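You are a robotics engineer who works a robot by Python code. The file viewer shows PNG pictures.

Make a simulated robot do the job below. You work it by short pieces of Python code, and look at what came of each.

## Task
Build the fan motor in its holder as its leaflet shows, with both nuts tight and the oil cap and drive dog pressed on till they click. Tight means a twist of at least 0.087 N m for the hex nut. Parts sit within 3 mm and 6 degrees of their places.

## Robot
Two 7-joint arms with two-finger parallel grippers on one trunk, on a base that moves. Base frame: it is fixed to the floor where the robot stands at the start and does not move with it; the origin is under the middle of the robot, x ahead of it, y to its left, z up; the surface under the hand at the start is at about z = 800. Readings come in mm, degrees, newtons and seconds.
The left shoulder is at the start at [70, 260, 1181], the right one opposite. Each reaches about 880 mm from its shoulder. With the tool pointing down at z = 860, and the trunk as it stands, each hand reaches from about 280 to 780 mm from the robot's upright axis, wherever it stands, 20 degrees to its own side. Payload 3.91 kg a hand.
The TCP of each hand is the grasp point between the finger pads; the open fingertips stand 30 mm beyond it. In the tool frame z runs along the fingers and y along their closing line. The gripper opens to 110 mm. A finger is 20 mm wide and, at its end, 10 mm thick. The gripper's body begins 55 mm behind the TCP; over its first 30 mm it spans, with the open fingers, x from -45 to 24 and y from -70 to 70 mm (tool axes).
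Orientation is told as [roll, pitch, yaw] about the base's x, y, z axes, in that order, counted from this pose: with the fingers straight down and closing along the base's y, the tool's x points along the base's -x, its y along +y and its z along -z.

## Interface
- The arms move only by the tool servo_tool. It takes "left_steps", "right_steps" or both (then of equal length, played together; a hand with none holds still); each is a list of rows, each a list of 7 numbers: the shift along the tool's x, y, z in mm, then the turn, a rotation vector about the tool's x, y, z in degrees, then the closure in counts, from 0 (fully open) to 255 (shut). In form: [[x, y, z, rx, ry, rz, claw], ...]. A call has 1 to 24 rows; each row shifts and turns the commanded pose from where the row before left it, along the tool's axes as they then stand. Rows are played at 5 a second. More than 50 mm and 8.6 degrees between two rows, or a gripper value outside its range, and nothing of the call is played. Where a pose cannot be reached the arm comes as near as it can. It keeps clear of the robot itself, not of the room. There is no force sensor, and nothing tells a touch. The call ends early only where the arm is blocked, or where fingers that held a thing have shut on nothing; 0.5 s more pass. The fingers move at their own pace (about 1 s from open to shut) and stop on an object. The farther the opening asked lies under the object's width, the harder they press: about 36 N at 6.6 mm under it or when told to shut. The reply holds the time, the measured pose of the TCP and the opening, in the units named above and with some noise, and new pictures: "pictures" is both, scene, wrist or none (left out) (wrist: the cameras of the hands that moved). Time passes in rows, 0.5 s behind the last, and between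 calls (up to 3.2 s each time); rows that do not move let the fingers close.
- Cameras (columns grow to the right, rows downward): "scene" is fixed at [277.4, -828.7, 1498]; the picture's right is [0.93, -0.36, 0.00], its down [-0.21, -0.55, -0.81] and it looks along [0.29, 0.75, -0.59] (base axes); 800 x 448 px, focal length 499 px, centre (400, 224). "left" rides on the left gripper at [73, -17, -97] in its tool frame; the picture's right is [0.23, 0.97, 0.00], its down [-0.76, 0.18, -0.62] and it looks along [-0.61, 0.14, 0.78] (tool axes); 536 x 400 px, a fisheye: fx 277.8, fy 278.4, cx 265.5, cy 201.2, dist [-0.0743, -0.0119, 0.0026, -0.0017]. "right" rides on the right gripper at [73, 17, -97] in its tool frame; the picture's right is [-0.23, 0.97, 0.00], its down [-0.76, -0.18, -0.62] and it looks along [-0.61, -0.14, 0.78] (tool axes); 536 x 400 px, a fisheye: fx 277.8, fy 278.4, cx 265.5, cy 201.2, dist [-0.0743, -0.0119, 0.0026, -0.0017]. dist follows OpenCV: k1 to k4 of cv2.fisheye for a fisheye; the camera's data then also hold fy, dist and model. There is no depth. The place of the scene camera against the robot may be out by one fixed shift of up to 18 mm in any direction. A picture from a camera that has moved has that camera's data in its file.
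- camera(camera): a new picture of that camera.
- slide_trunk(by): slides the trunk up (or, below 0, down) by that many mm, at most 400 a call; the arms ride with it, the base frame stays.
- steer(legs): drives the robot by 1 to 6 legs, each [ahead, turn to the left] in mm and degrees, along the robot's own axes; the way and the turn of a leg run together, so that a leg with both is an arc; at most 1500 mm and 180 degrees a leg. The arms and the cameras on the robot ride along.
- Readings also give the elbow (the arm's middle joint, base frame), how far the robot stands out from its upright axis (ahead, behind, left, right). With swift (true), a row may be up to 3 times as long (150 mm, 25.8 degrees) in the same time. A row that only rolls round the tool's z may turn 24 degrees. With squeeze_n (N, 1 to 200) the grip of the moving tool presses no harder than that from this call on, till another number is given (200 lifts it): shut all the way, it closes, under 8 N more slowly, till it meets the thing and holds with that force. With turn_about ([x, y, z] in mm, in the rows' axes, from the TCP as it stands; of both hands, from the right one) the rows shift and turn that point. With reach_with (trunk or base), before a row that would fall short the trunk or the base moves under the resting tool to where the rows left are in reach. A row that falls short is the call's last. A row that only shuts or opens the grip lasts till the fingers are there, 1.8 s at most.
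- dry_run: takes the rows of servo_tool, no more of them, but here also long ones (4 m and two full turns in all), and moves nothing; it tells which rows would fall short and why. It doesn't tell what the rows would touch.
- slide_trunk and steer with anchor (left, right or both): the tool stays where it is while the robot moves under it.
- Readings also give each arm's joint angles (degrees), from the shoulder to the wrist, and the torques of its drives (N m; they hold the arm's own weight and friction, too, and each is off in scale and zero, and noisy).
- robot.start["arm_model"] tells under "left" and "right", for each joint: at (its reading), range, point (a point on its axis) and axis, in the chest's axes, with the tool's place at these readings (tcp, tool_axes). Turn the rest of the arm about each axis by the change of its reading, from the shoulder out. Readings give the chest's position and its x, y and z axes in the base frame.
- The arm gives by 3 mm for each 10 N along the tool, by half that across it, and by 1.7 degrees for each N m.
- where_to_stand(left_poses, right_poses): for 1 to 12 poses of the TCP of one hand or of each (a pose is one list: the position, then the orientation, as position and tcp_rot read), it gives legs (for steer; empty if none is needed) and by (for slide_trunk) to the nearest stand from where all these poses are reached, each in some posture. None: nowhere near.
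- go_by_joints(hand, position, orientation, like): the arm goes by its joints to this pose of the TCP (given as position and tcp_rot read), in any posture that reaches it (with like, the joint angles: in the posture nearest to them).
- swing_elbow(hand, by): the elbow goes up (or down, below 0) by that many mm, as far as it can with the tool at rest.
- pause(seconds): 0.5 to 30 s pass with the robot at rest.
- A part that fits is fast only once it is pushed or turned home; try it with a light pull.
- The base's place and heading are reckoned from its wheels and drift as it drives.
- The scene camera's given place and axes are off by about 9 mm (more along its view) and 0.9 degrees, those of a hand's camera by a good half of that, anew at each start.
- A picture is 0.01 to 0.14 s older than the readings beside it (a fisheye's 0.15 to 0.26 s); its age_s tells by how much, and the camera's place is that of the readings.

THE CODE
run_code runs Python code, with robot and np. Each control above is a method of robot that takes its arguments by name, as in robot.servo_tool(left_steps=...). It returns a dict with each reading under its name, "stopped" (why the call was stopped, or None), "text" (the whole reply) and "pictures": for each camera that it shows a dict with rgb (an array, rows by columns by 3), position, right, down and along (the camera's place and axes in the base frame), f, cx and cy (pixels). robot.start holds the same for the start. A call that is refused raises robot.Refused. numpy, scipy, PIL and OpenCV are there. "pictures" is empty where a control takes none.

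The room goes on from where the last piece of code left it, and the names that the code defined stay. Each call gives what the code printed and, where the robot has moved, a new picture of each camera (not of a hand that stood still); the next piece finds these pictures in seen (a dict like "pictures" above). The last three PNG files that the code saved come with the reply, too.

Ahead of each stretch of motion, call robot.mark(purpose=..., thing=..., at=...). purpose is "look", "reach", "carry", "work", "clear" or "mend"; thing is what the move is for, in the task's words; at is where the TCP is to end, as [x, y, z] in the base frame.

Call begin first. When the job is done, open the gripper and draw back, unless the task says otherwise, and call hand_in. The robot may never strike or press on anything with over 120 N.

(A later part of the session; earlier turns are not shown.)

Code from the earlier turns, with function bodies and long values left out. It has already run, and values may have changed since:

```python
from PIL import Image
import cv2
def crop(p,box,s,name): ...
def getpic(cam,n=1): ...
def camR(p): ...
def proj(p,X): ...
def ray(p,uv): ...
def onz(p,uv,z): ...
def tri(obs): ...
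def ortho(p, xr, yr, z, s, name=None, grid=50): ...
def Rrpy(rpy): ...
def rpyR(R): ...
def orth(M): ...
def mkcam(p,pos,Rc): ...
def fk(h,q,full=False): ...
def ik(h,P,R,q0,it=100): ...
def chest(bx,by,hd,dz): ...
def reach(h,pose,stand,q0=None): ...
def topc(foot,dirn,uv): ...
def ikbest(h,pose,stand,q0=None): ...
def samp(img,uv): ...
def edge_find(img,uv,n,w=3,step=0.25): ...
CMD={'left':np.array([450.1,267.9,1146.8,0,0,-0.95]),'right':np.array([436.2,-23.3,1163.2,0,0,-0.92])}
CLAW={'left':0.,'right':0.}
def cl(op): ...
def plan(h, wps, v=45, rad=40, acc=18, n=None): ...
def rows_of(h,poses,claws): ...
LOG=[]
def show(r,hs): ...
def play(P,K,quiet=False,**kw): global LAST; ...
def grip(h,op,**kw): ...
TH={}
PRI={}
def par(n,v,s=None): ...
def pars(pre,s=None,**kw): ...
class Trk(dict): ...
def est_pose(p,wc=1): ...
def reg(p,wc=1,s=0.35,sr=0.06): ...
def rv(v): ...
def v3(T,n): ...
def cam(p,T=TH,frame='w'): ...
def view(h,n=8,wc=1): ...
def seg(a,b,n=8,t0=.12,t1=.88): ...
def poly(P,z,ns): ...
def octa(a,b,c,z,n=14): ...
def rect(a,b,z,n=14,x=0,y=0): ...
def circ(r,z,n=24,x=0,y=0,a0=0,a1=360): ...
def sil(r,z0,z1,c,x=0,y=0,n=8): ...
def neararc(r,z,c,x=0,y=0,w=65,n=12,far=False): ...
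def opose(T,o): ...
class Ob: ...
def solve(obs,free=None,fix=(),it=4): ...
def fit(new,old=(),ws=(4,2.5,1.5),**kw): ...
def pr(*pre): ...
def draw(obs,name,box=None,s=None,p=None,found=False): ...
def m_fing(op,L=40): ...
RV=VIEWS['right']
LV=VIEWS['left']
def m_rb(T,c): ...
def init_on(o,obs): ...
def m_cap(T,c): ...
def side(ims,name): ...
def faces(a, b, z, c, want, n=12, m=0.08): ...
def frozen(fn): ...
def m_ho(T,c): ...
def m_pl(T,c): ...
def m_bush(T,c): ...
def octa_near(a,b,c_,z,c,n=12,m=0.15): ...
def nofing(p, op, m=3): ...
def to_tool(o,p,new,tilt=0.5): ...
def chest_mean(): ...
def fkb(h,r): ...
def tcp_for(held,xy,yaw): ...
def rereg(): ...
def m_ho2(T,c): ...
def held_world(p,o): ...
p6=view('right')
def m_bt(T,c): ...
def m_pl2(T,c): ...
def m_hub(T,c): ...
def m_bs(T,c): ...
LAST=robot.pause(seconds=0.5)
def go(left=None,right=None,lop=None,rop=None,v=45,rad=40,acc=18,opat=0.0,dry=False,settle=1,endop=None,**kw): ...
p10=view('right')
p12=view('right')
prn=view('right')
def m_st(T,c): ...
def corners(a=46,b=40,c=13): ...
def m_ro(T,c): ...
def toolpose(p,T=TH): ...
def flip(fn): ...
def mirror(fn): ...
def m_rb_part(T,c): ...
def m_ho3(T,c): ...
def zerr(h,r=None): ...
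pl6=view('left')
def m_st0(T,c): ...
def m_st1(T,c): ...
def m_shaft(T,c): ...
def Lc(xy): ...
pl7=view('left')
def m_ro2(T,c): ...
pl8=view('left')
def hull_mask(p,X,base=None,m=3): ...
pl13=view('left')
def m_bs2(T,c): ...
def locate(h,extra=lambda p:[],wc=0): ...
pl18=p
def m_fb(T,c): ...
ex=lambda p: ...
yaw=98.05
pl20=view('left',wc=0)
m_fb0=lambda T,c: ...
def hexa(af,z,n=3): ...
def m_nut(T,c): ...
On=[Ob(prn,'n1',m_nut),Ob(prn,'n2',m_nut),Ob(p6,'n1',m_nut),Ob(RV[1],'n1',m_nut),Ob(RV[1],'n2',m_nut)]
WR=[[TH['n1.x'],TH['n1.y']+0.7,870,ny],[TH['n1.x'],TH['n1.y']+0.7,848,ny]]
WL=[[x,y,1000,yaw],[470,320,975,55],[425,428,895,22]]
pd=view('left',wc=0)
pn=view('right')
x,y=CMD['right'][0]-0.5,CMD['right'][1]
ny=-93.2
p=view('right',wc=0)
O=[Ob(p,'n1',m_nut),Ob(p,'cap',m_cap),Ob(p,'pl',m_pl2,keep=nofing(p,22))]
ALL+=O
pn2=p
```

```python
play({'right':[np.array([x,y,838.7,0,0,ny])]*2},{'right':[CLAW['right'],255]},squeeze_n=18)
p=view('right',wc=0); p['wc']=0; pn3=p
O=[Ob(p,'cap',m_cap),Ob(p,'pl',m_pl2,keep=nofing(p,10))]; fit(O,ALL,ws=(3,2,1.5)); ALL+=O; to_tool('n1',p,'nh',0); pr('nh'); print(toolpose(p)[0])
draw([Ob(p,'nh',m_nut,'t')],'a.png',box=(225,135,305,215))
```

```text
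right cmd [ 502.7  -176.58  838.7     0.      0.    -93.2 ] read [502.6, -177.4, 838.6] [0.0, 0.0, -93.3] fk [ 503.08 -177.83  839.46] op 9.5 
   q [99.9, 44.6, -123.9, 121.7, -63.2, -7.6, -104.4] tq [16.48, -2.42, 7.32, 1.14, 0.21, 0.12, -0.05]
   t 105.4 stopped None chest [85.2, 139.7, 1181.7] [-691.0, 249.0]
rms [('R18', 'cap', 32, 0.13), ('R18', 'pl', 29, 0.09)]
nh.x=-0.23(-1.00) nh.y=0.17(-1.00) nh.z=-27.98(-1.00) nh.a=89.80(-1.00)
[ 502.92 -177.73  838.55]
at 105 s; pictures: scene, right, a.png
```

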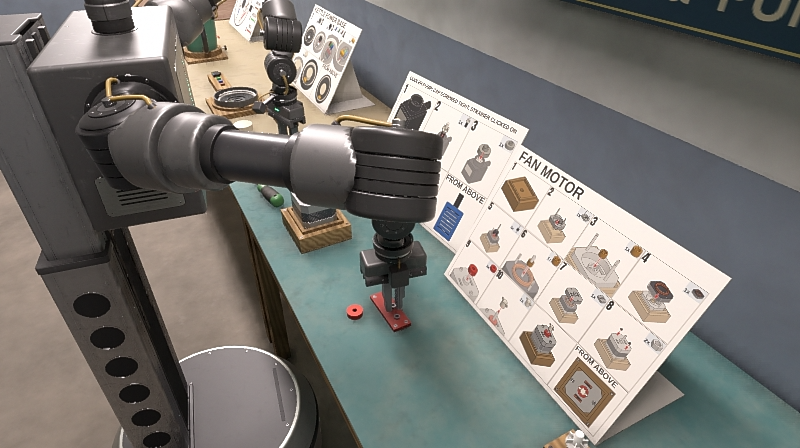

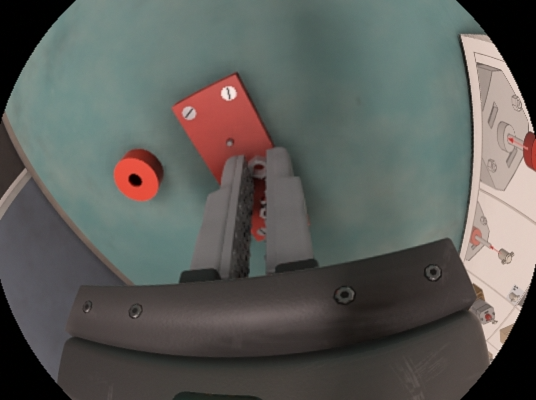

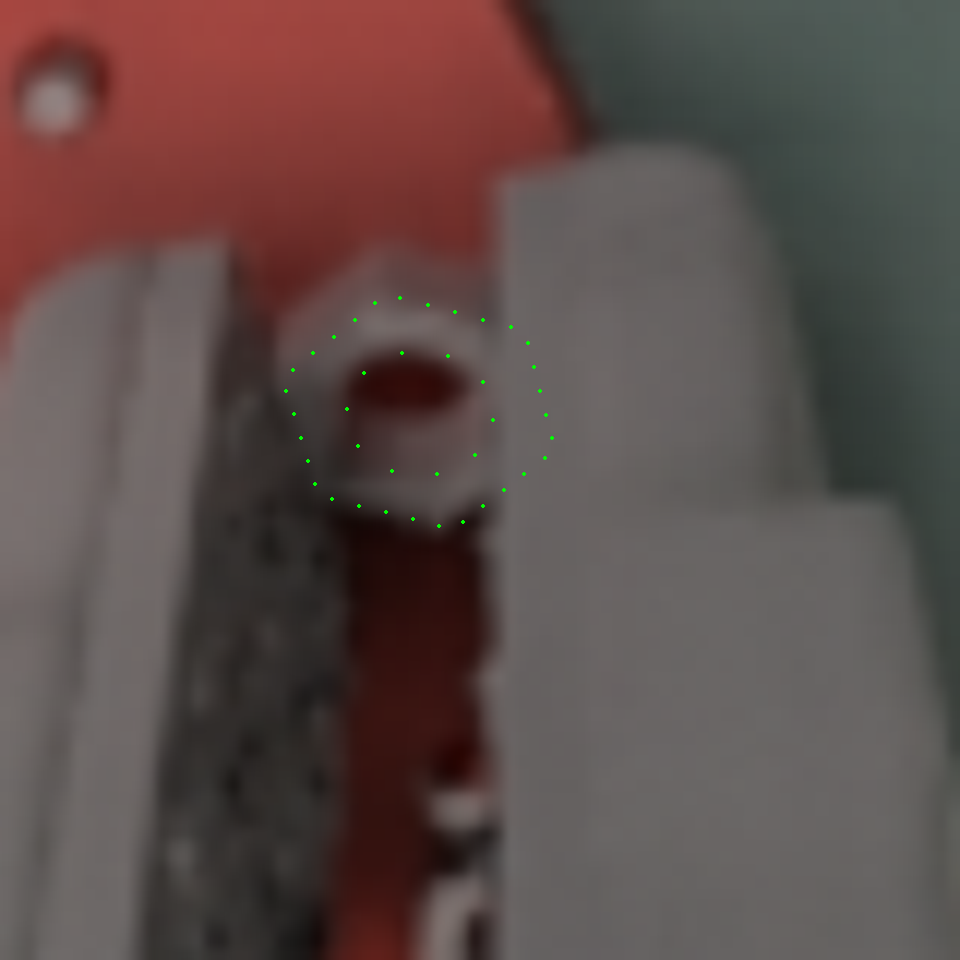

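```python
TH['nh.y']=-0.1
u=np.array([np.cos(np.radians(97.9)),np.sin(np.radians(97.9))]); c0=np.array([422.7,123.6]); SA=c0+39*u; SB=c0-39*u; print(SA,SB)
W=[[x,y,1000,ny],[SA[0]+12,SA[1]-5,1005,8],[SA[0],SA[1],975,8],[SA[0],SA[1],953,8]]
W=[[x,y,860,ny],[x-10,y+60,1000,ny+35],[SA[0],SA[1],1005,8],[SA[0],SA[1],953,8]]
go(right=W,rad=[10,70,22,0],dry=True)
robot.mark(purpose="carry",thing="first hex nut onto the far stud",at=[SA[0],SA[1],942])
go(right=W,rad=[10,70,22,0],acc=11,settle=2)
p=view('right',wc=0); p['wc']=0; pa=p
draw([Ob(p,'fb2',m_fb0),Ob(p,'ho',frozen(m_ho)),Ob(p,'nh',m_nut,'t')],'a.png',box=(60,10,340,270))
crop(p,(225,125,305,205),12,'b.png')
```

```text
[417.34 162.23] [428.06  84.97]
17 every row is in reach
right cmd [417.34 162.23 953.     0.     0.     8.  ] read [417.3, 162.4, 953.3] [0.1, -0.2, 7.8] fk [416.14 162.68 954.15] op 9.3 
   q [113.7, -9.0, -105.3, 121.3, -61.7, 10.3, -149.0] tq [16.08, 3.0, 7.39, -0.49, 0.17, 0.0, -0.11]
   t 109.7 stopped None chest [85.3, 139.9, 1181.8] [-691.0, 249.0]
at 110 s; pictures: scene, right, a.png, b.png
```

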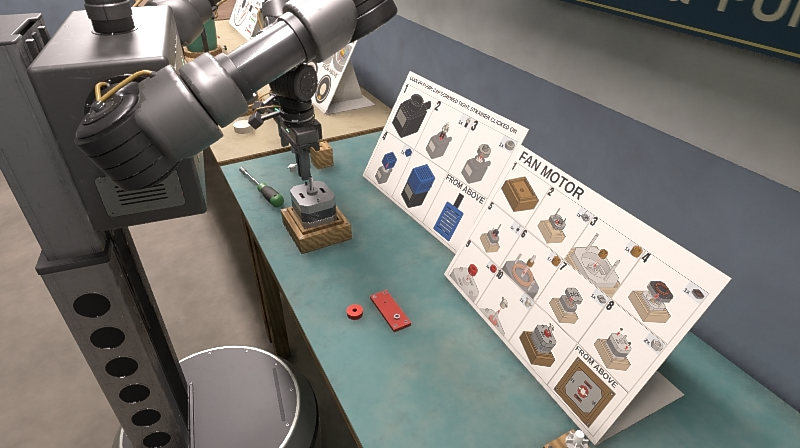

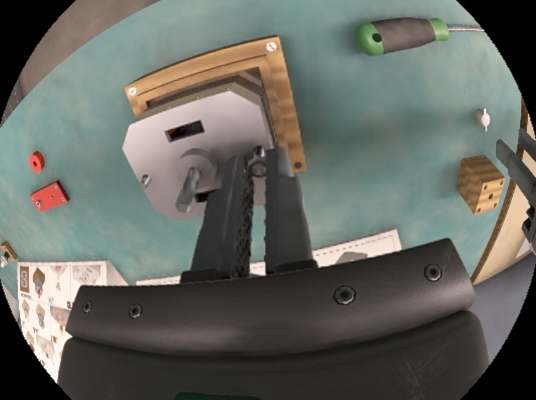

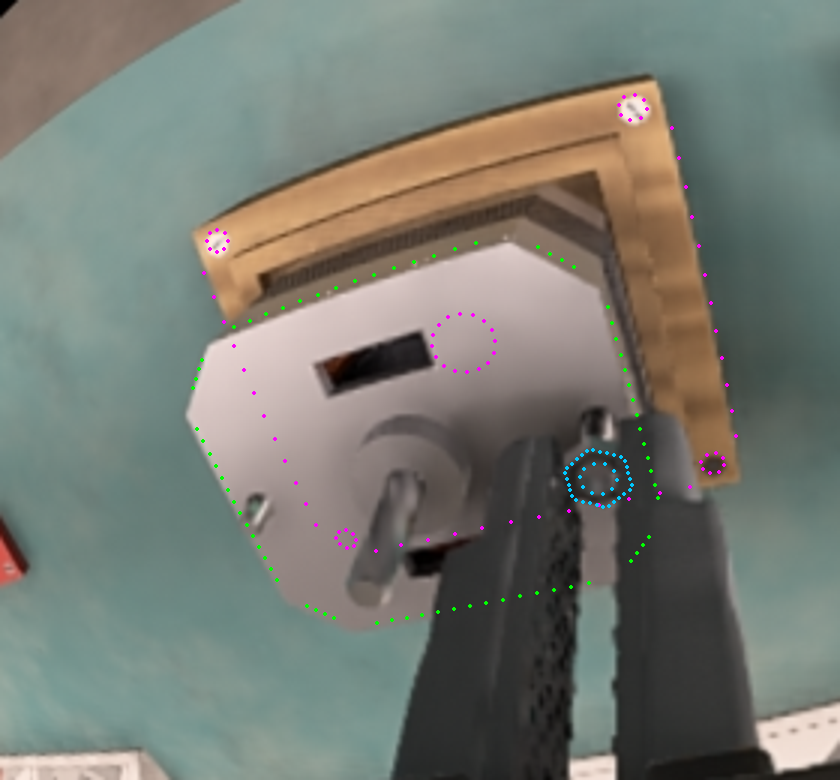

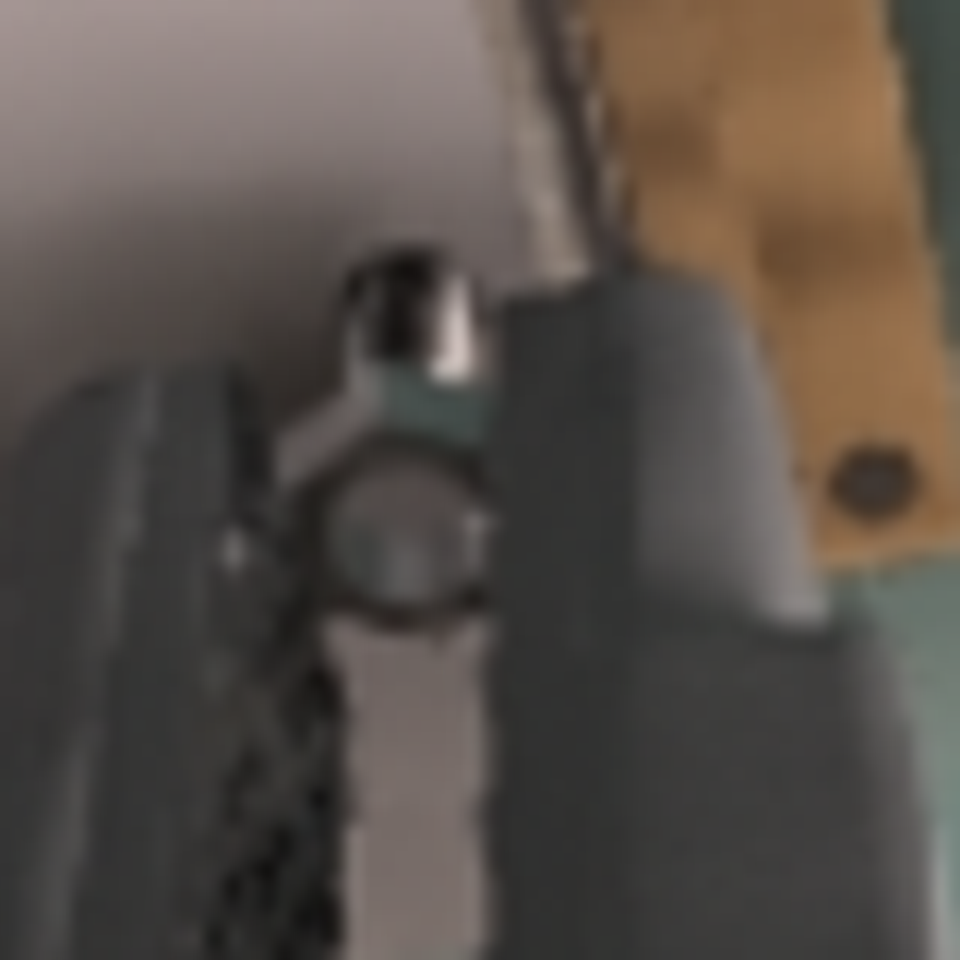

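```python
def whull(p,X,base=None,m=3):
    M=np.zeros((400,536),np.uint8); cv2.fillConvexPoly(M,cv2.convexHull(proj(cam(p),X).round().astype(np.int32)),1); M=cv2.dilate(M,np.ones((2*m+1,2*m+1),np.uint8))
    return lambda uv: (M[np.clip(uv[:,1].round().astype(int),0,399),np.clip(uv[:,0].round().astype(int),0,535)]==0)&(base(uv) if base else True)
MOT=np.vstack([np.c_[corners()[:,:2],np.full(8,z)] for z in (845,901)])@rv([0,0,98]).T+[422.8,123.6,0]
SHF=np.vstack([circ(4.5,z,12,423,123.3)[:,:3] for z in (905,945)])
def m_scr(T,c): return np.vstack([faces(T['H.a'],T['H.b'],0,c,-1,m=0.05,n=16)]+[circ(T['H.sr'],0.3,10,x*T['H.sa'],y*T['H.sb']) for x in(-1,1) for y in (-1,1)])
def motor_obs(p,op):
    k=whull(p,SHF,nofing(p,op))
    return [Ob(p,'fb2',m_fb0,keep=k),Ob(p,'ho',frozen(m_scr),keep=whull(p,MOT,k))]
O=motor_obs(pa,10); fit(O,ALL,ws=(3,2,1.5)); ALL+=O; pr('right','left','fb2',pa['id'])
pars('sA.',x=SA[0],y=SA[1],z=909.5); pars('sB.',x=SB[0],y=SB[1],z=909.5); par('K.tr',2.1,0.3)
m_tip=lambda T,c:circ(T['K.tr'],0,12)
pars('stu.',x=422.7,y=123.6,z=909.5,a=97.9); par('K.st',39,0.05)
mA=lambda T,c:circ(T['K.tr'],0,12,x=T['K.st']); mB=lambda T,c:circ(T['K.tr'],0,12,x=-T['K.st'])
Os=[Ob(pl20,'stu',mA),Ob(pl20,'stu',mB),Ob(pl13,'stu',mA),Ob(pl13,'stu',mB),Ob(pl18,'stu',mB),Ob(pl6,'stu',mB),Ob(p12,'stu',mA),Ob(p10,'stu',mA)]
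fit(Os,free=['stu','K.'],ws=(2.5,1.5,1.2)); pr('stu','K.')
t,R=opose(TH,'stu'); SA=t+R[:,0]*39; SB=t-R[:,0]*39; print(SA,SB)
Oh=[Ob(pa,'nh',lambda T,c:circ(T['N.ri'],0,14),'t',keep=nofing(pa,10,0),gmin=3),Ob(pn3,'nh',lambda T,c:neararc(T['N.ri'],0,c),'t',keep=nofing(pa,10,0),gmin=3)]
par('nh.z',-28,0.2); fit(Oh,free=['nh.x','nh.y'],ws=(1.5,1.2)); pr('nh'); print(held_world(pa,'nh'))
side([draw([o],None,s=5) for o in Os],'a.png'); draw(O+Oh,'b.png')
```

```text
rms [('R19', 'fb2', 47, 0.15), ('R19', 'ho', 27, 0.39)]
right.cx=71.01(0.10) right.cy=20.47(0.12) right.cz=-91.52(0.16) right.rx=0.18(0.04) right.ry=0.35(0.05) right.rz=-0.03(0.04) right.f=-0.03(0.09) right.ox=0.00(-1.00) right.oy=0.00(-1.00) right.oz=0.00(-1.00)
left.cx=70.64(0.09) left.cy=-16.12(0.10) left.cz=-87.38(0.15) left.rx=-0.07(0.03) left.ry=-0.03(0.04) left.rz=0.02(0.03) left.f=-0.03(0.08) left.ox=0.83(0.18) left.oy=-2.26(0.20) left.oz=0.08(0.22)
fb2.x=423.26(0.15) fb2.y=123.04(0.16) fb2.z=901.50(0.21) fb2.a=98.35(0.11)
R19.dx=-0.85(0.18) R19.dy=-0.05(0.18) R19.dz=-0.24(0.22) R19.rx=-0.01(0.05) R19.ry=0.00(0.05) R19.rz=-0.00(0.05)
rms [('L28', 'stu', 8, 0.44), ('L28', 'stu', 6, 0.41), ('L14', 'stu', 7, 0.09), ('L14', 'stu', 8, 0.59), ('L21', 'stu', 11, 0.34), ('L7', 'stu', 8, 0.3), ('R14', 'stu', 12, 0.22), ('R12', 'stu', 12, 0.41)]
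stu.x=423.12(0.03) stu.y=123.25(0.03) stu.z=908.73(0.07) stu.a=98.22(0.04)
K.tr=2.00(0.02) K.st=39.09(0.03)
[417.54 161.85 908.73] [428.7   84.65 908.73]
rms [('R19', 'nh', 9, 0.79), ('R18', 'nh', 11, 0.34)]
nh.x=-0.39(0.07) nh.y=-0.48(0.11) nh.z=-28.00(-1.00) nh.a=89.80(-1.00)
(array([415.48, 162.2 , 925.64]), np.float64(97.62799447266532), array([-0., -0.,  1.]))
at 110 s; pictures: a.png, b.png
```

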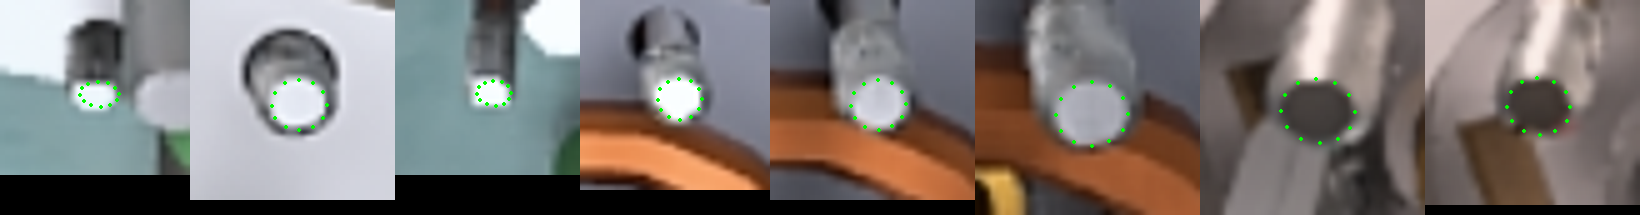

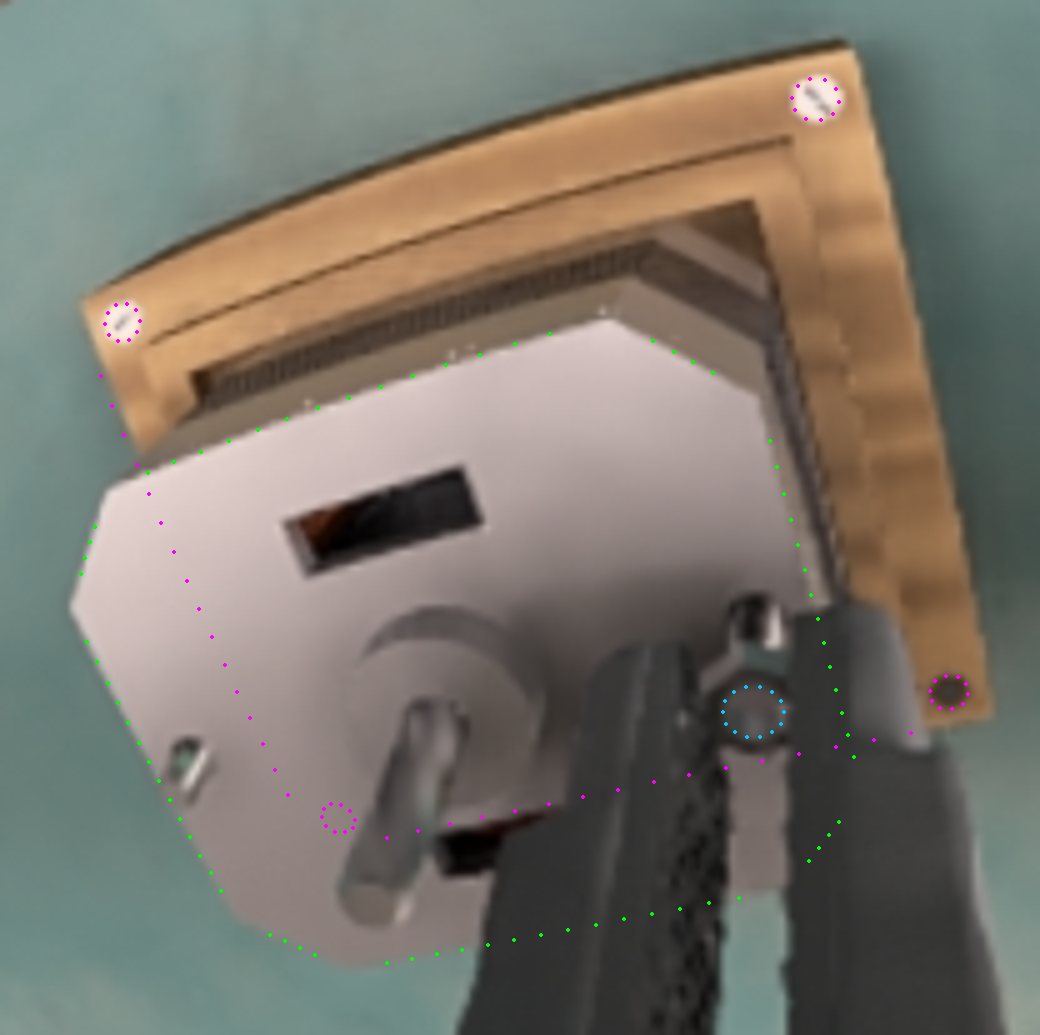

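```python
par('fing.o',1.0,0.15)
def m_fing(op,L=40):
    def f(T,c):
        w=T['fing.w']; o=op/2+T['fing.o']
        return np.vstack([seg([-w,s*o,-30],[w,s*o,-30],14) for s in (-1,1)]+[seg([k*w,s*o,-30],[k*(w+T['fing.tap']*L),s*o,-30+L],20,.05,.95) for s in (-1,1) for k in (1,-1)])
    return f
for o in ALL:
    if o.o is None: o.fn=m_fing(101.9 if o.p is LV[2] else 110.); T=Trk(TH); o.uv(T); o.used=sorted(T.used)
TH['fing.o']=0
for k in 'xyz': PRI['left.o'+k]=(0,0.4)
ALL+=Os
solve(ALL,it=8)
pr('right','left','fing','fb2','stu','ho.','pl.','cap','n2',pa['id']); print('tip at plate touch',toolpose(pn2)[0][2]-TH['pl.z'])
t,R=opose(TH,'stu'); SA=t+R[:,0]*39; SB=t-R[:,0]*39; print(SA,SB)
to_tool('n1',pn3,'nh',0); pr('nh'); TH['nh.y']-=0.4
fit(Oh,free=['nh.x','nh.y'],ws=(1.5,1.2)); pr('nh'); print(held_world(pa,'nh'),toolpose(pa)[0])
```

```text
right.cx=72.24(0.17) right.cy=20.67(0.12) right.cz=-93.29(0.25) right.rx=0.16(0.04) right.ry=0.27(0.05) right.rz=-0.06(0.04) right.f=0.00(0.09) right.ox=0.00(-1.00) right.oy=0.00(-1.00) right.oz=0.00(-1.00)
left.cx=71.85(0.16) left.cy=-16.33(0.10) left.cz=-89.31(0.25) left.rx=-0.03(0.03) left.ry=-0.06(0.04) left.rz=0.01(0.03) left.f=0.06(0.08) left.ox=0.38(0.17) left.oy=-0.36(0.23) left.oz=0.08(0.19)
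fing.w=9.79(0.05) fing.tap=0.00(0.00) fing.o=0.83(0.09)
fb2.x=423.06(0.14) fb2.y=123.92(0.16) fb2.z=903.26(0.27) fb2.a=98.40(0.11)
stu.x=423.02(0.14) stu.y=124.21(0.15) stu.z=910.46(0.26) stu.a=98.22(0.09)
ho.x=423.50(0.13) ho.y=124.07(0.15) ho.z=839.39(0.29) ho.a=97.83(0.03)
pl.x=495.74(0.14) pl.y=-179.35(0.20) pl.z=807.08(0.37) pl.a=97.77(0.08)
cap.x=431.55(0.17) cap.y=-162.66(0.18) cap.z=810.13(0.33)
n2.x=499.89(0.16) n2.y=-206.37(0.26) n2.a=37.31(1.97) n2.z=811.46(0.51)
R19.dx=-0.06(0.19) R19.dy=0.59(0.18) R19.dz=-0.29(0.21) R19.rx=0.01(0.05) R19.ry=-0.01(0.05) R19.rz=0.01(0.05)
tip at plate touch 30.713767080471143
[417.44 162.81 910.46] [428.6   85.61 910.46]
nh.x=-1.12(0.07) nh.y=0.41(0.11) nh.z=-26.41(-1.00) nh.a=89.81(-1.00)
rms [('R19', 'nh', 10, 0.86), ('R18', 'nh', 11, 0.26)]
nh.x=-1.28(0.07) nh.y=-0.28(0.10) nh.z=-26.41(-1.00) nh.a=89.81(-1.00)
(array([415.36, 162.93, 927.17]), np.float64(97.64996355418391), array([-0., -0.,  1.])) [416.53 163.28 953.58]
at 110 s; pictures: none, as the robot has not moved
```

```python
MOT=np.vstack([np.c_[corners()[:,:2],np.full(8,z)] for z in (847,903.3)])@rv([0,0,98.3]).T+[423,124,0]
SHF=np.vstack([circ(4.5,z,12,423,124)[:,:3] for z in (907,947)])
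def loc(op=10,h='right',n=6):
    p=view(h,n=n,wc=0); p['wc']=0; pars(p['id']+'.d',0.7,x=0,y=0,z=0); pars(p['id']+'.r',0.08,x=0,y=0,z=0)
    O=motor_obs(p,op); fit(O,ws=(3.5,2,1.5),free=[p['id']+'.']); p['O']=O; return p
x,y=CMD['right'][0]+1.6,CMD['right'][1]+0.2
go(right=[[x,y,944,8]],v=5,acc=4,settle=1)
p=loc(); hw=held_world(p,'nh')[0]; e=SA-hw; print(hw,e)
if np.hypot(*e[:2])<1.3:
    x,y=x+0.8*e[0],y+0.8*e[1]
    go(right=[[x,y,942.8,8],[x,y,938.5,8]],v=2,rad=1,acc=2,settle=1); print(zerr('right'))
    p=loc(); hw=held_world(p,'nh')[0]; e=SA-hw; print(hw,e)
crop(p,(225,125,305,205),12,'b.png')
```

```text
right cmd [418.94 162.43 944.     0.     0.     8.  ] read [419.3, 161.2, 944.0] [0.1, -0.2, 7.8] fk [418.51 162.11 944.79] op 9.3 
   q [112.5, -9.1, -106.4, 120.8, -61.5, 9.1, -149.7] tq [16.16, 2.51, 7.41, -0.39, 0.17, 0.0, -0.06]
   t 110.8 stopped None chest [85.3, 140.1, 1181.8] [-691.0, 249.0]
rms [('R20', 'fb2', 43, 0.16), ('R20', 'ho', 29, 0.35)]
[417.39 161.64 917.87] [ 0.05  1.17 -7.41]
right cmd [418.98 163.37 938.5    0.     0.     8.  ] read [419.4, 162.1, 939.4] [0.0, -0.2, 7.8] fk [418.19 162.65 939.57] op 9.3 
   q [111.9, -9.5, -106.9, 120.6, -61.5, 8.4, -149.7] tq [15.58, 1.67, 7.77, -0.03, 0.8, 0.17, -0.11]
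   t 111.9 stopped None chest [85.6, 140.0, 1181.8] [-691.0, 249.0]
0.9830348200852086
rms [('R21', 'fb2', 40, 0.16), ('R21', 'ho', 25, 0.39)]
[417.64 162.34 912.56] [-0.2   0.47 -2.1 ]
at 112 s; pictures: scene, right, b.png
```

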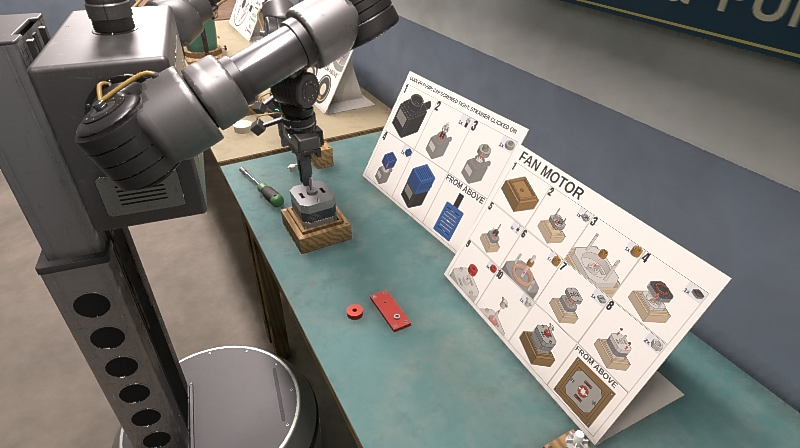

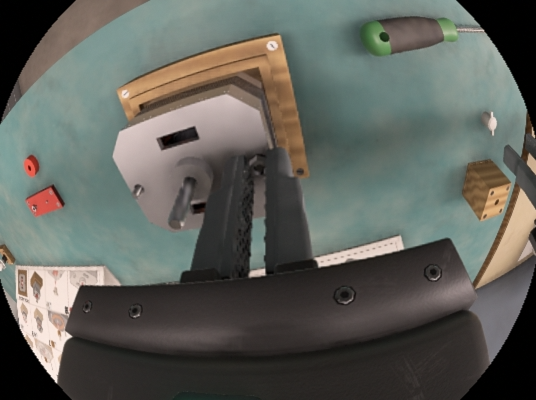

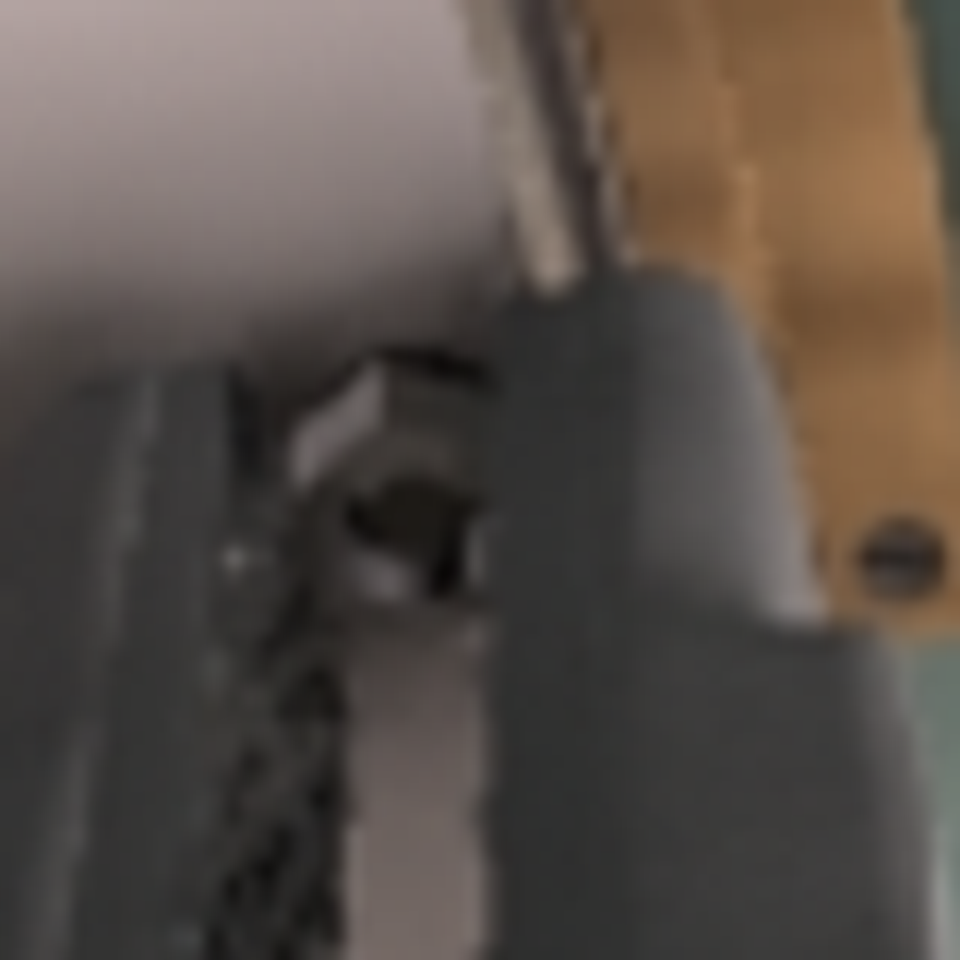

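```python
def roll(deg,about=(0,0),step=15,pre=(),post=(),h='right',dry=False,**kw):
    # deg>0: clockwise from above. about: the axis in the held frame. pre/post: rows (dx,dy,dz in base axes, claw)
    global LAST
    c=CMD[h].copy(); rows=[]; k=CLAW[h]; a=np.array([about[0],about[1],0.])
    def shift(s):
        nonlocal k
        k=s[3] if s[3] is not None else k; d=np.array(s[:3],float); rows.append([*map(float,Rrpy(c[3:]).T@d),0.,0.,0.,float(k)]); c[:3]+=d
    for s in pre: shift(s)
    n=int(np.ceil(abs(deg)/step-1e-9))
    for i in range(n): rows.append([0.,0.,0.,0.,0.,deg/n,float(k)])
    c[:3]+=rv([0,0,c[5]])@a-rv([0,0,c[5]-deg])@a; c[5]-=deg
    for s in post: shift(s)
    if np.any(a): kw['turn_about']=[float(-a[0]),float(a[1]),0.]
    if dry: print(robot.dry_run(**{h+'_steps':rows})['text']); return
    r=robot.servo_tool(**{h+'_steps':rows},**kw); LAST=r; CMD[h]=c; CLAW[h]=k
    LOG.append(({h:CMD[h].copy() for h in CMD},{k_:v for k_,v in r.items() if k_!='pictures'}))
    show(r,[h])
    if r['stopped']: print(r['text']); raise RuntimeError('stopped')
roll(300,dry=True)
robot.mark(purpose="work",thing="screw the first hex nut down",at=[SA[0],SA[1],935])
ab=(-1.25,-0.15)
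ims=[]
roll(150,ab,pre=[(-0.2,0.2,-1.5,None)])
p=loc(); hw=held_world(p,'nh')[0]; print(hw,SA-hw); ims.append(Image.fromarray(p['rgb']).crop((230,135,290,195)).resize((600,600),Image.LANCZOS))
side(ims,'a.png'); draw(p['O'],'b.png',box=(60,0,480,280))
```

```text
every row is in reach
right cmd [ 416.67  162.36  937.      0.      0.   -142.  ] read [415.9, 161.8, 938.3] [-0.1, -0.2, -142.0] fk [416.74 161.   937.28] op 9.3 
   q [106.3, -8.3, -101.6, 120.3, -69.9, 7.2, -0.7] tq [16.3, 2.09, 8.65, -0.69, 0.68, -0.52, -0.07]
   t 114.6 stopped None chest [84.8, 141.1, 1182.7] [-691.0, 249.0]
rms [('R22', 'fb2', 36, 0.54), ('R22', 'ho', 19, 0.74)]
[418.41 163.18 911.44] [-0.97 -0.37 -0.98]
at 115 s; pictures: scene, right, a.png, b.png
```

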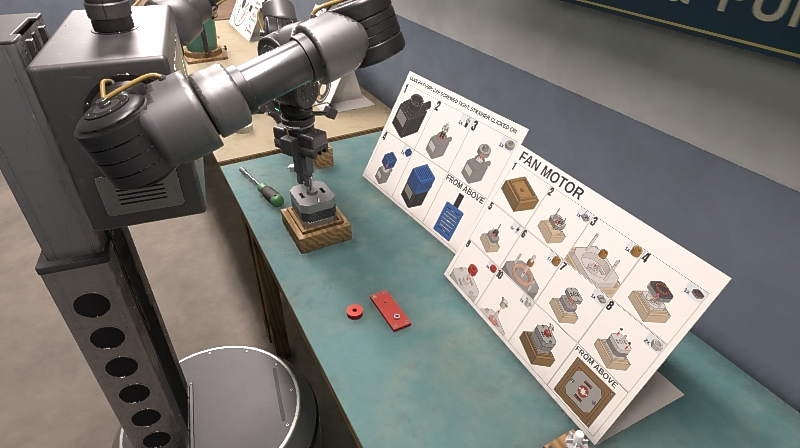

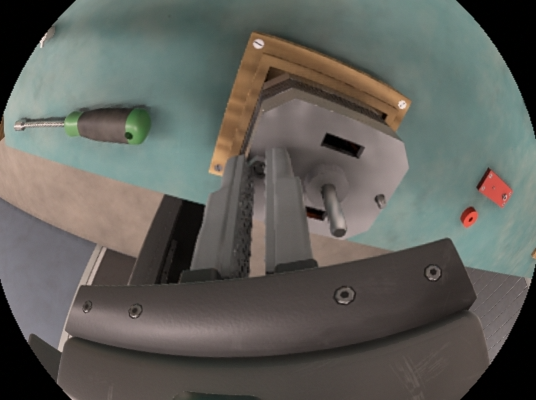

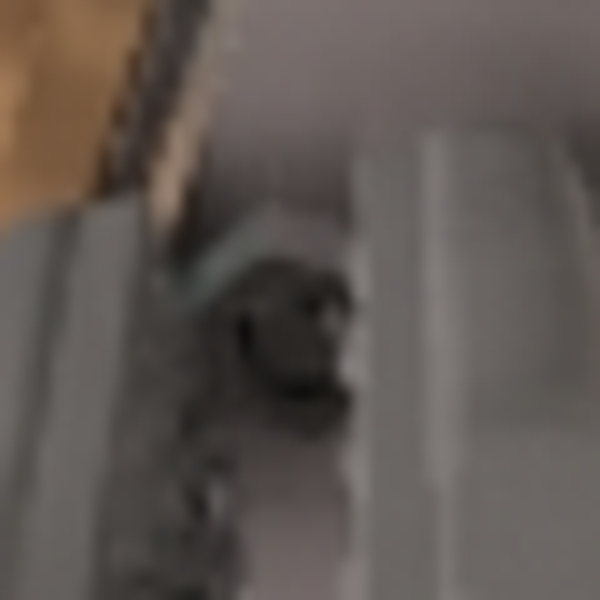

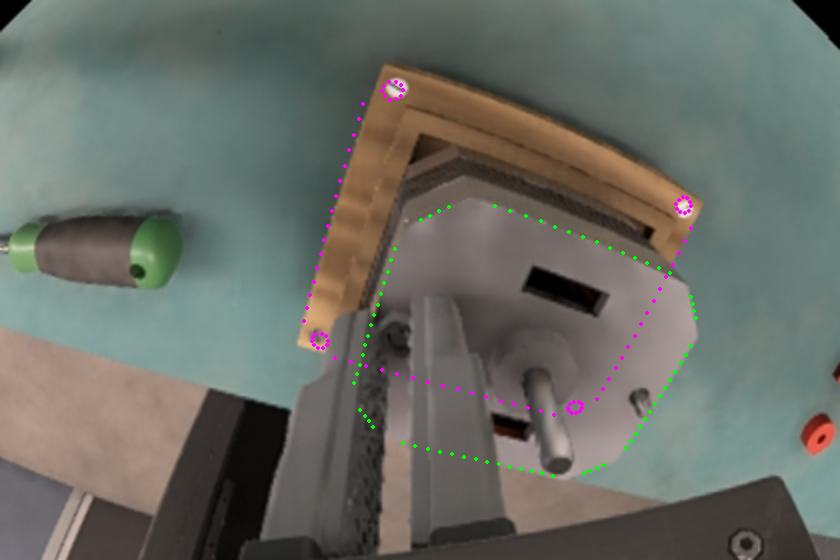

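```python
def nutim(p): return Image.fromarray(np.clip(255*(p['rgb']/255.)**0.7,0,255).astype(np.uint8)).crop((230,135,290,195)).resize((600,600),Image.LANCZOS)
roll(150,ab,pre=[(0,0.3,-1.3,None)],post=[(0,0,0,None)])
p=loc(); hw=held_world(p,'nh')[0]; print(hw,SA-hw)
side([nutim(p)],'a.png'); draw(p['O'],'b.png',box=(60,0,480,280))
```

```text
right cmd [ 417.89  164.76  935.7     0.      0.   -292.  ] read [418.2, 163.9, 937.7] [-0.3, 0.0, 67.7] fk [417.64 164.47 937.29] op 9.3 
   q [105.8, -8.7, -101.0, 119.8, -70.9, 6.8, 149.5] tq [14.33, 1.32, 7.57, -0.57, 0.98, -0.25, -0.1]
   t 117.2 stopped None chest [84.7, 140.7, 1182.2] [-691.0, 249.0]
rms [('R23', 'fb2', 56, 0.18), ('R23', 'ho', 19, 0.82)]
[418.38 162.31 910.81] [-0.94  0.5  -0.35]
at 117 s; pictures: scene, right, a.png, b.png
```

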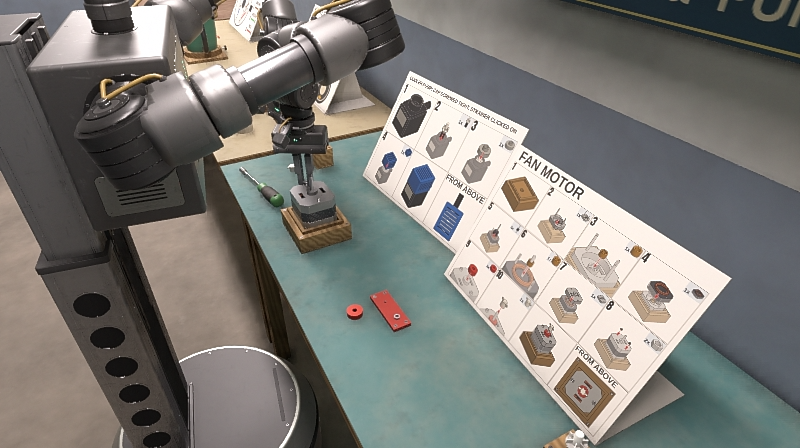

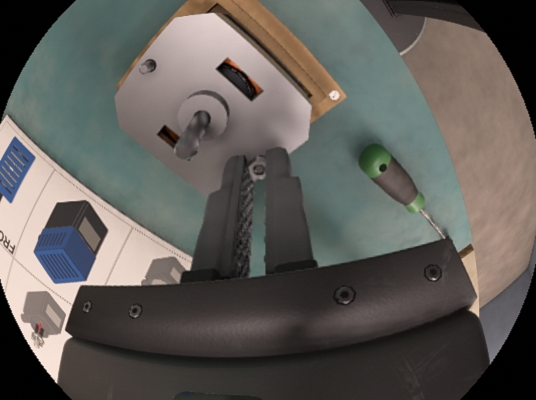

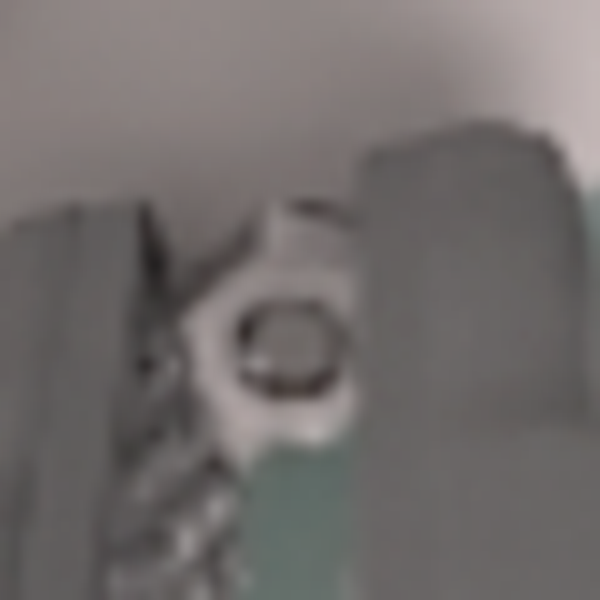

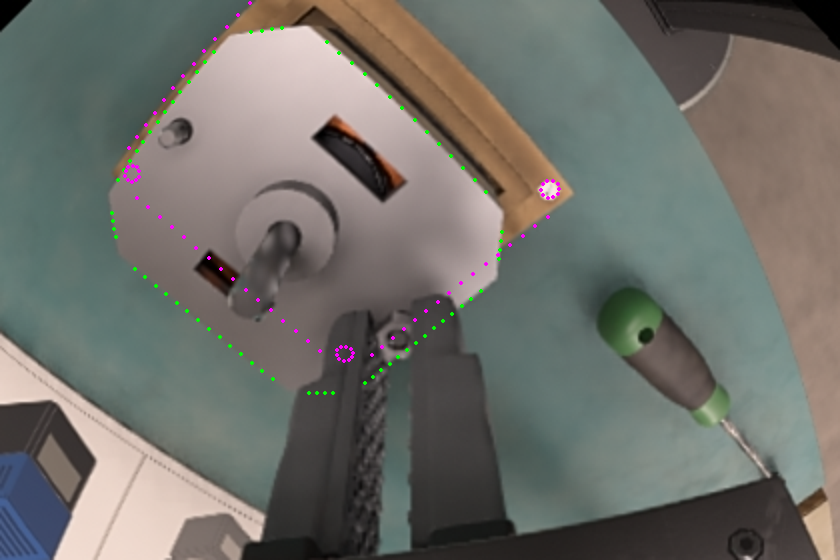

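```python
def to(x,y,z,k=None): return (x-CMD['right'][0],y-CMD['right'][1],z-CMD['right'][2],k)
Z=(0,0,0,None)
ax,ay=417.9,163.0
roll(-300,step=23.5,pre=[(0,0,1.0,cl(18)),Z,(ax-CMD['right'][0],ay-CMD['right'][1],937.2-1.0-CMD['right'][2],None)],post=[Z])
p=loc(18); print(toolpose(p)[0]); im1=nutim(p)
pars('nA.',0.4,x=418,y=162.6); par('nA.z',910.8,1); par('nA.a',98,20)
On=[Ob(p,'nA',m_nut,keep=nofing(p,18,1),gmin=3)]; fit(On,free=['nA'],ws=(2,1.5)); pr('nA')
side([im1,draw(On,None,box=(230,135,290,195),s=10)],'a.png')
```

```text
right cmd [417.9 163.  937.2   0.    0.    8. ] read [416.1, 162.5, 938.5] [0.1, -0.2, 8.1] fk [417.78 162.35 938.6 ] op 18.5 
   q [117.9, -11.7, -113.3, 121.1, -51.7, 9.4, -148.8] tq [15.91, 3.64, 6.75, -0.69, 0.02, 0.14, -0.15]
   t 121.3 stopped None chest [85.0, 141.4, 1182.2] [-691.0, 249.0]
rms [('R24', 'fb2', 18, 0.44), ('R24', 'ho', 14, 0.79)]
[416.42 162.38 938.51]
rms [('R24', 'nA', 27, 0.81)]
nA.x=418.00(0.32) nA.y=162.53(0.09) nA.z=910.10(0.52) nA.a=90.73(2.15)
at 121 s; pictures: scene, right, a.png
```

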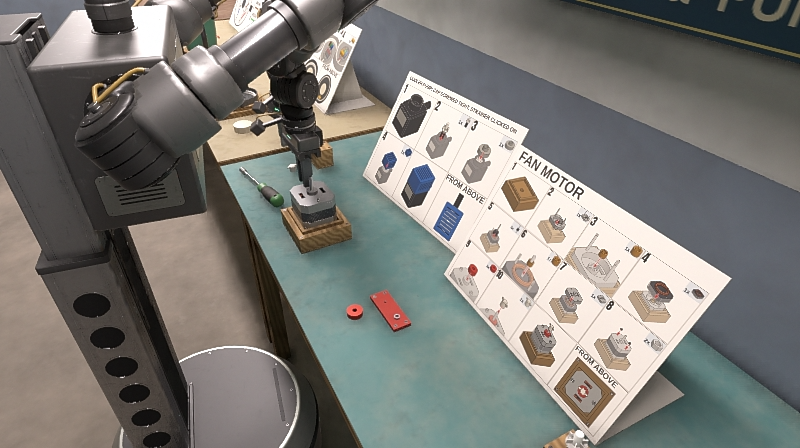

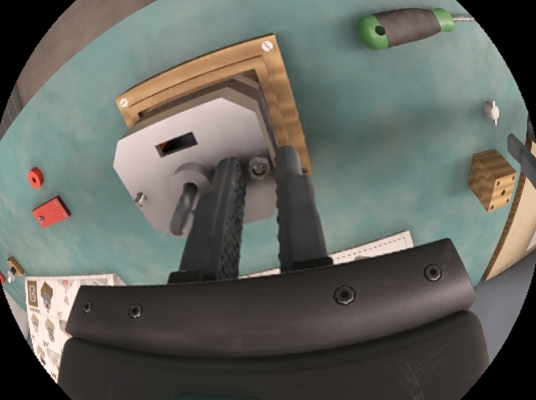

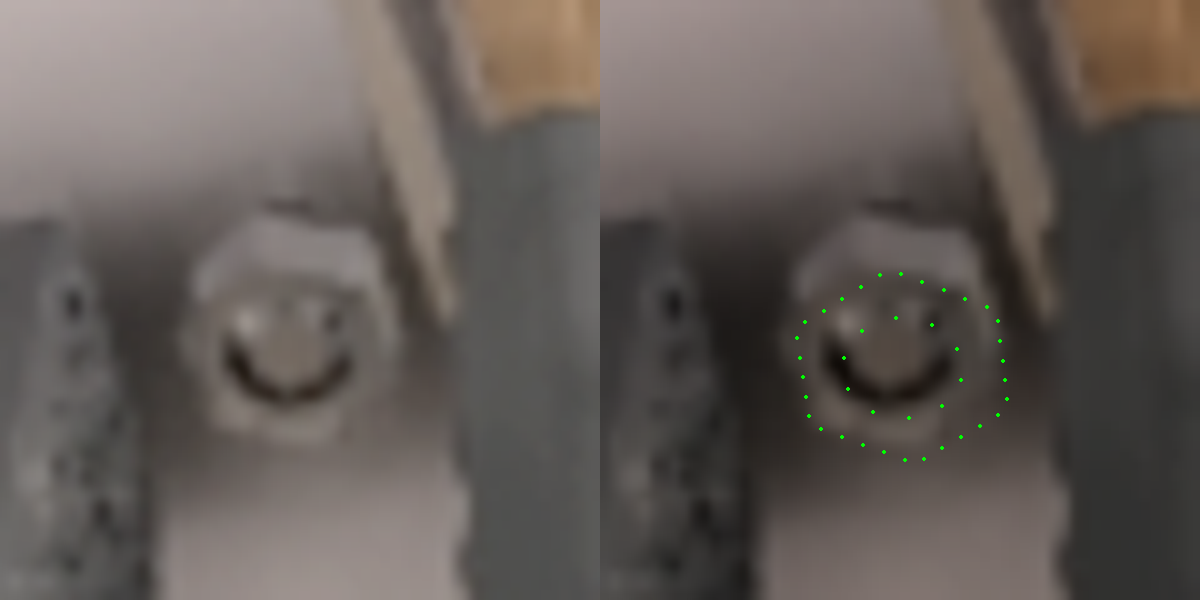

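```python
roll(300,step=17,pre=[(0,0,-0.8,None),(0,0,0,255),(0,0,-1.0,None)],post=[Z,Z])
p=loc(); print(toolpose(p)[0],toolpose(p)[0][2]-26.4)
side([nutim(p)],'a.png')
```

```text
right cmd [ 417.9  163.   935.4    0.     0.  -292. ] read [418.3, 163.8, 936.1] [0.1, -0.4, 67.9] fk [417.01 163.4  937.09] op 9.3 
   q [105.7, -8.3, -101.0, 120.2, -70.6, 6.6, 149.3] tq [15.61, 2.55, 6.98, 1.27, -0.54, 0.76, -0.05]
   t 126.6 stopped None chest [85.4, 140.8, 1180.7] [-691.0, 249.0]
rms [('R25', 'fb2', 57, 0.24), ('R25', 'ho', 17, 1.14)]
[418.64 163.6  936.17] 909.7733289593546
at 127 s; pictures: scene, right, a.png
```

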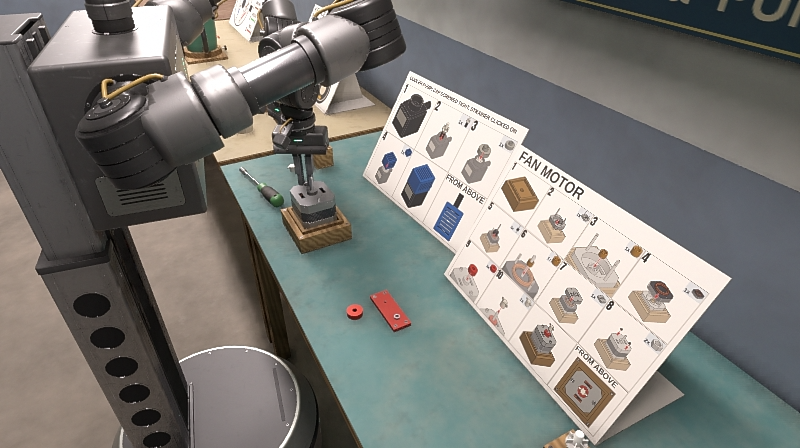

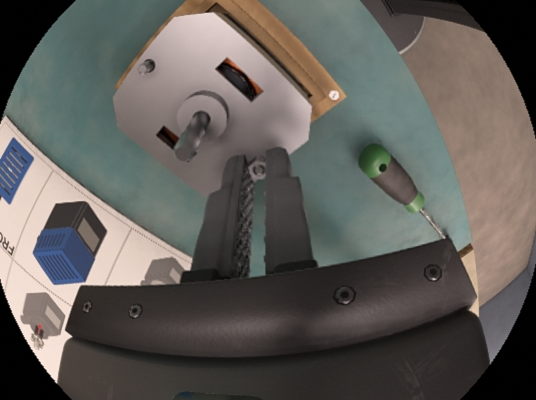

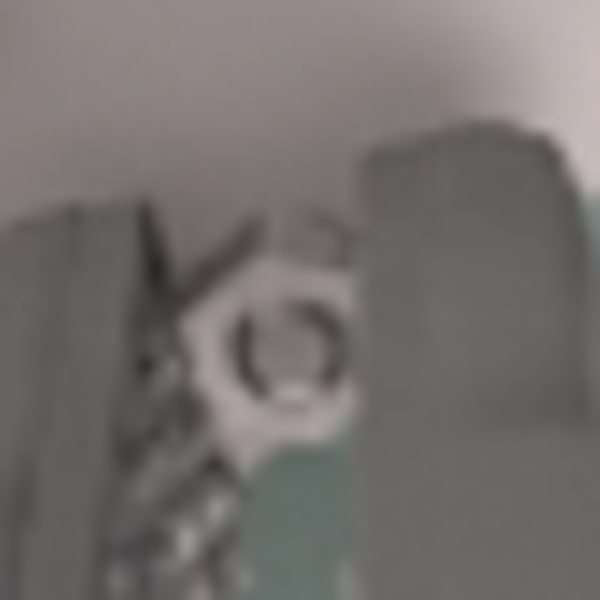

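```python
def regrip(z,x=None,y=None,deg=300):
    x=CMD['right'][0] if x is None else x; y=CMD['right'][1] if y is None else y
    roll(-deg,step=23.5,pre=[(0,0,0,cl(18)),to(x,y,z)],post=[Z,(0,0,0,255)])
regrip(935.5,417.9,163.3)
p=loc(); print(toolpose(p)[0]); im1=nutim(p)
roll(300,step=17,pre=[(0,0,-0.8,None)],post=[Z,Z])
p=loc(); print(toolpose(p)[0],toolpose(p)[0][2]-26.4)
side([im1,nutim(p)],'a.png')
```

```text
right cmd [417.9 163.3 935.5   0.    0.    8. ] read [416.6, 162.2, 935.3] [0.2, 0.0, 8.2] fk [417.72 162.28 936.41] op 9.4 
   q [117.9, -11.9, -113.8, 121.1, -51.2, 9.1, -148.7] tq [15.66, 3.58, 6.68, -0.72, 0.2, -0.12, -0.12]
   t 131.3 stopped None chest [84.6, 139.7, 1181.7] [-691.0, 249.0]
rms [('R26', 'fb2', 39, 0.15), ('R26', 'ho', 24, 0.44)]
[418.04 162.49 935.48]
right cmd [ 417.9  163.3  934.7    0.     0.  -292. ] read [418.7, 161.9, 935.0] [0.1, -0.4, 68.0] fk [417.87 162.83 936.09] op 9.4 
   q [105.6, -8.1, -101.2, 120.2, -70.4, 6.4, 149.1] tq [16.47, 1.92, 8.05, 0.51, 0.16, 0.7, -0.12]
   t 135.9 stopped None chest [86.1, 140.8, 1181.7] [-691.0, 249.0]
rms [('R27', 'fb2', 57, 0.25), ('R27', 'ho', 9, 0.91)]
[418.38 162.49 935.13] 908.7260370997252
at 136 s; pictures: scene, a.png
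```

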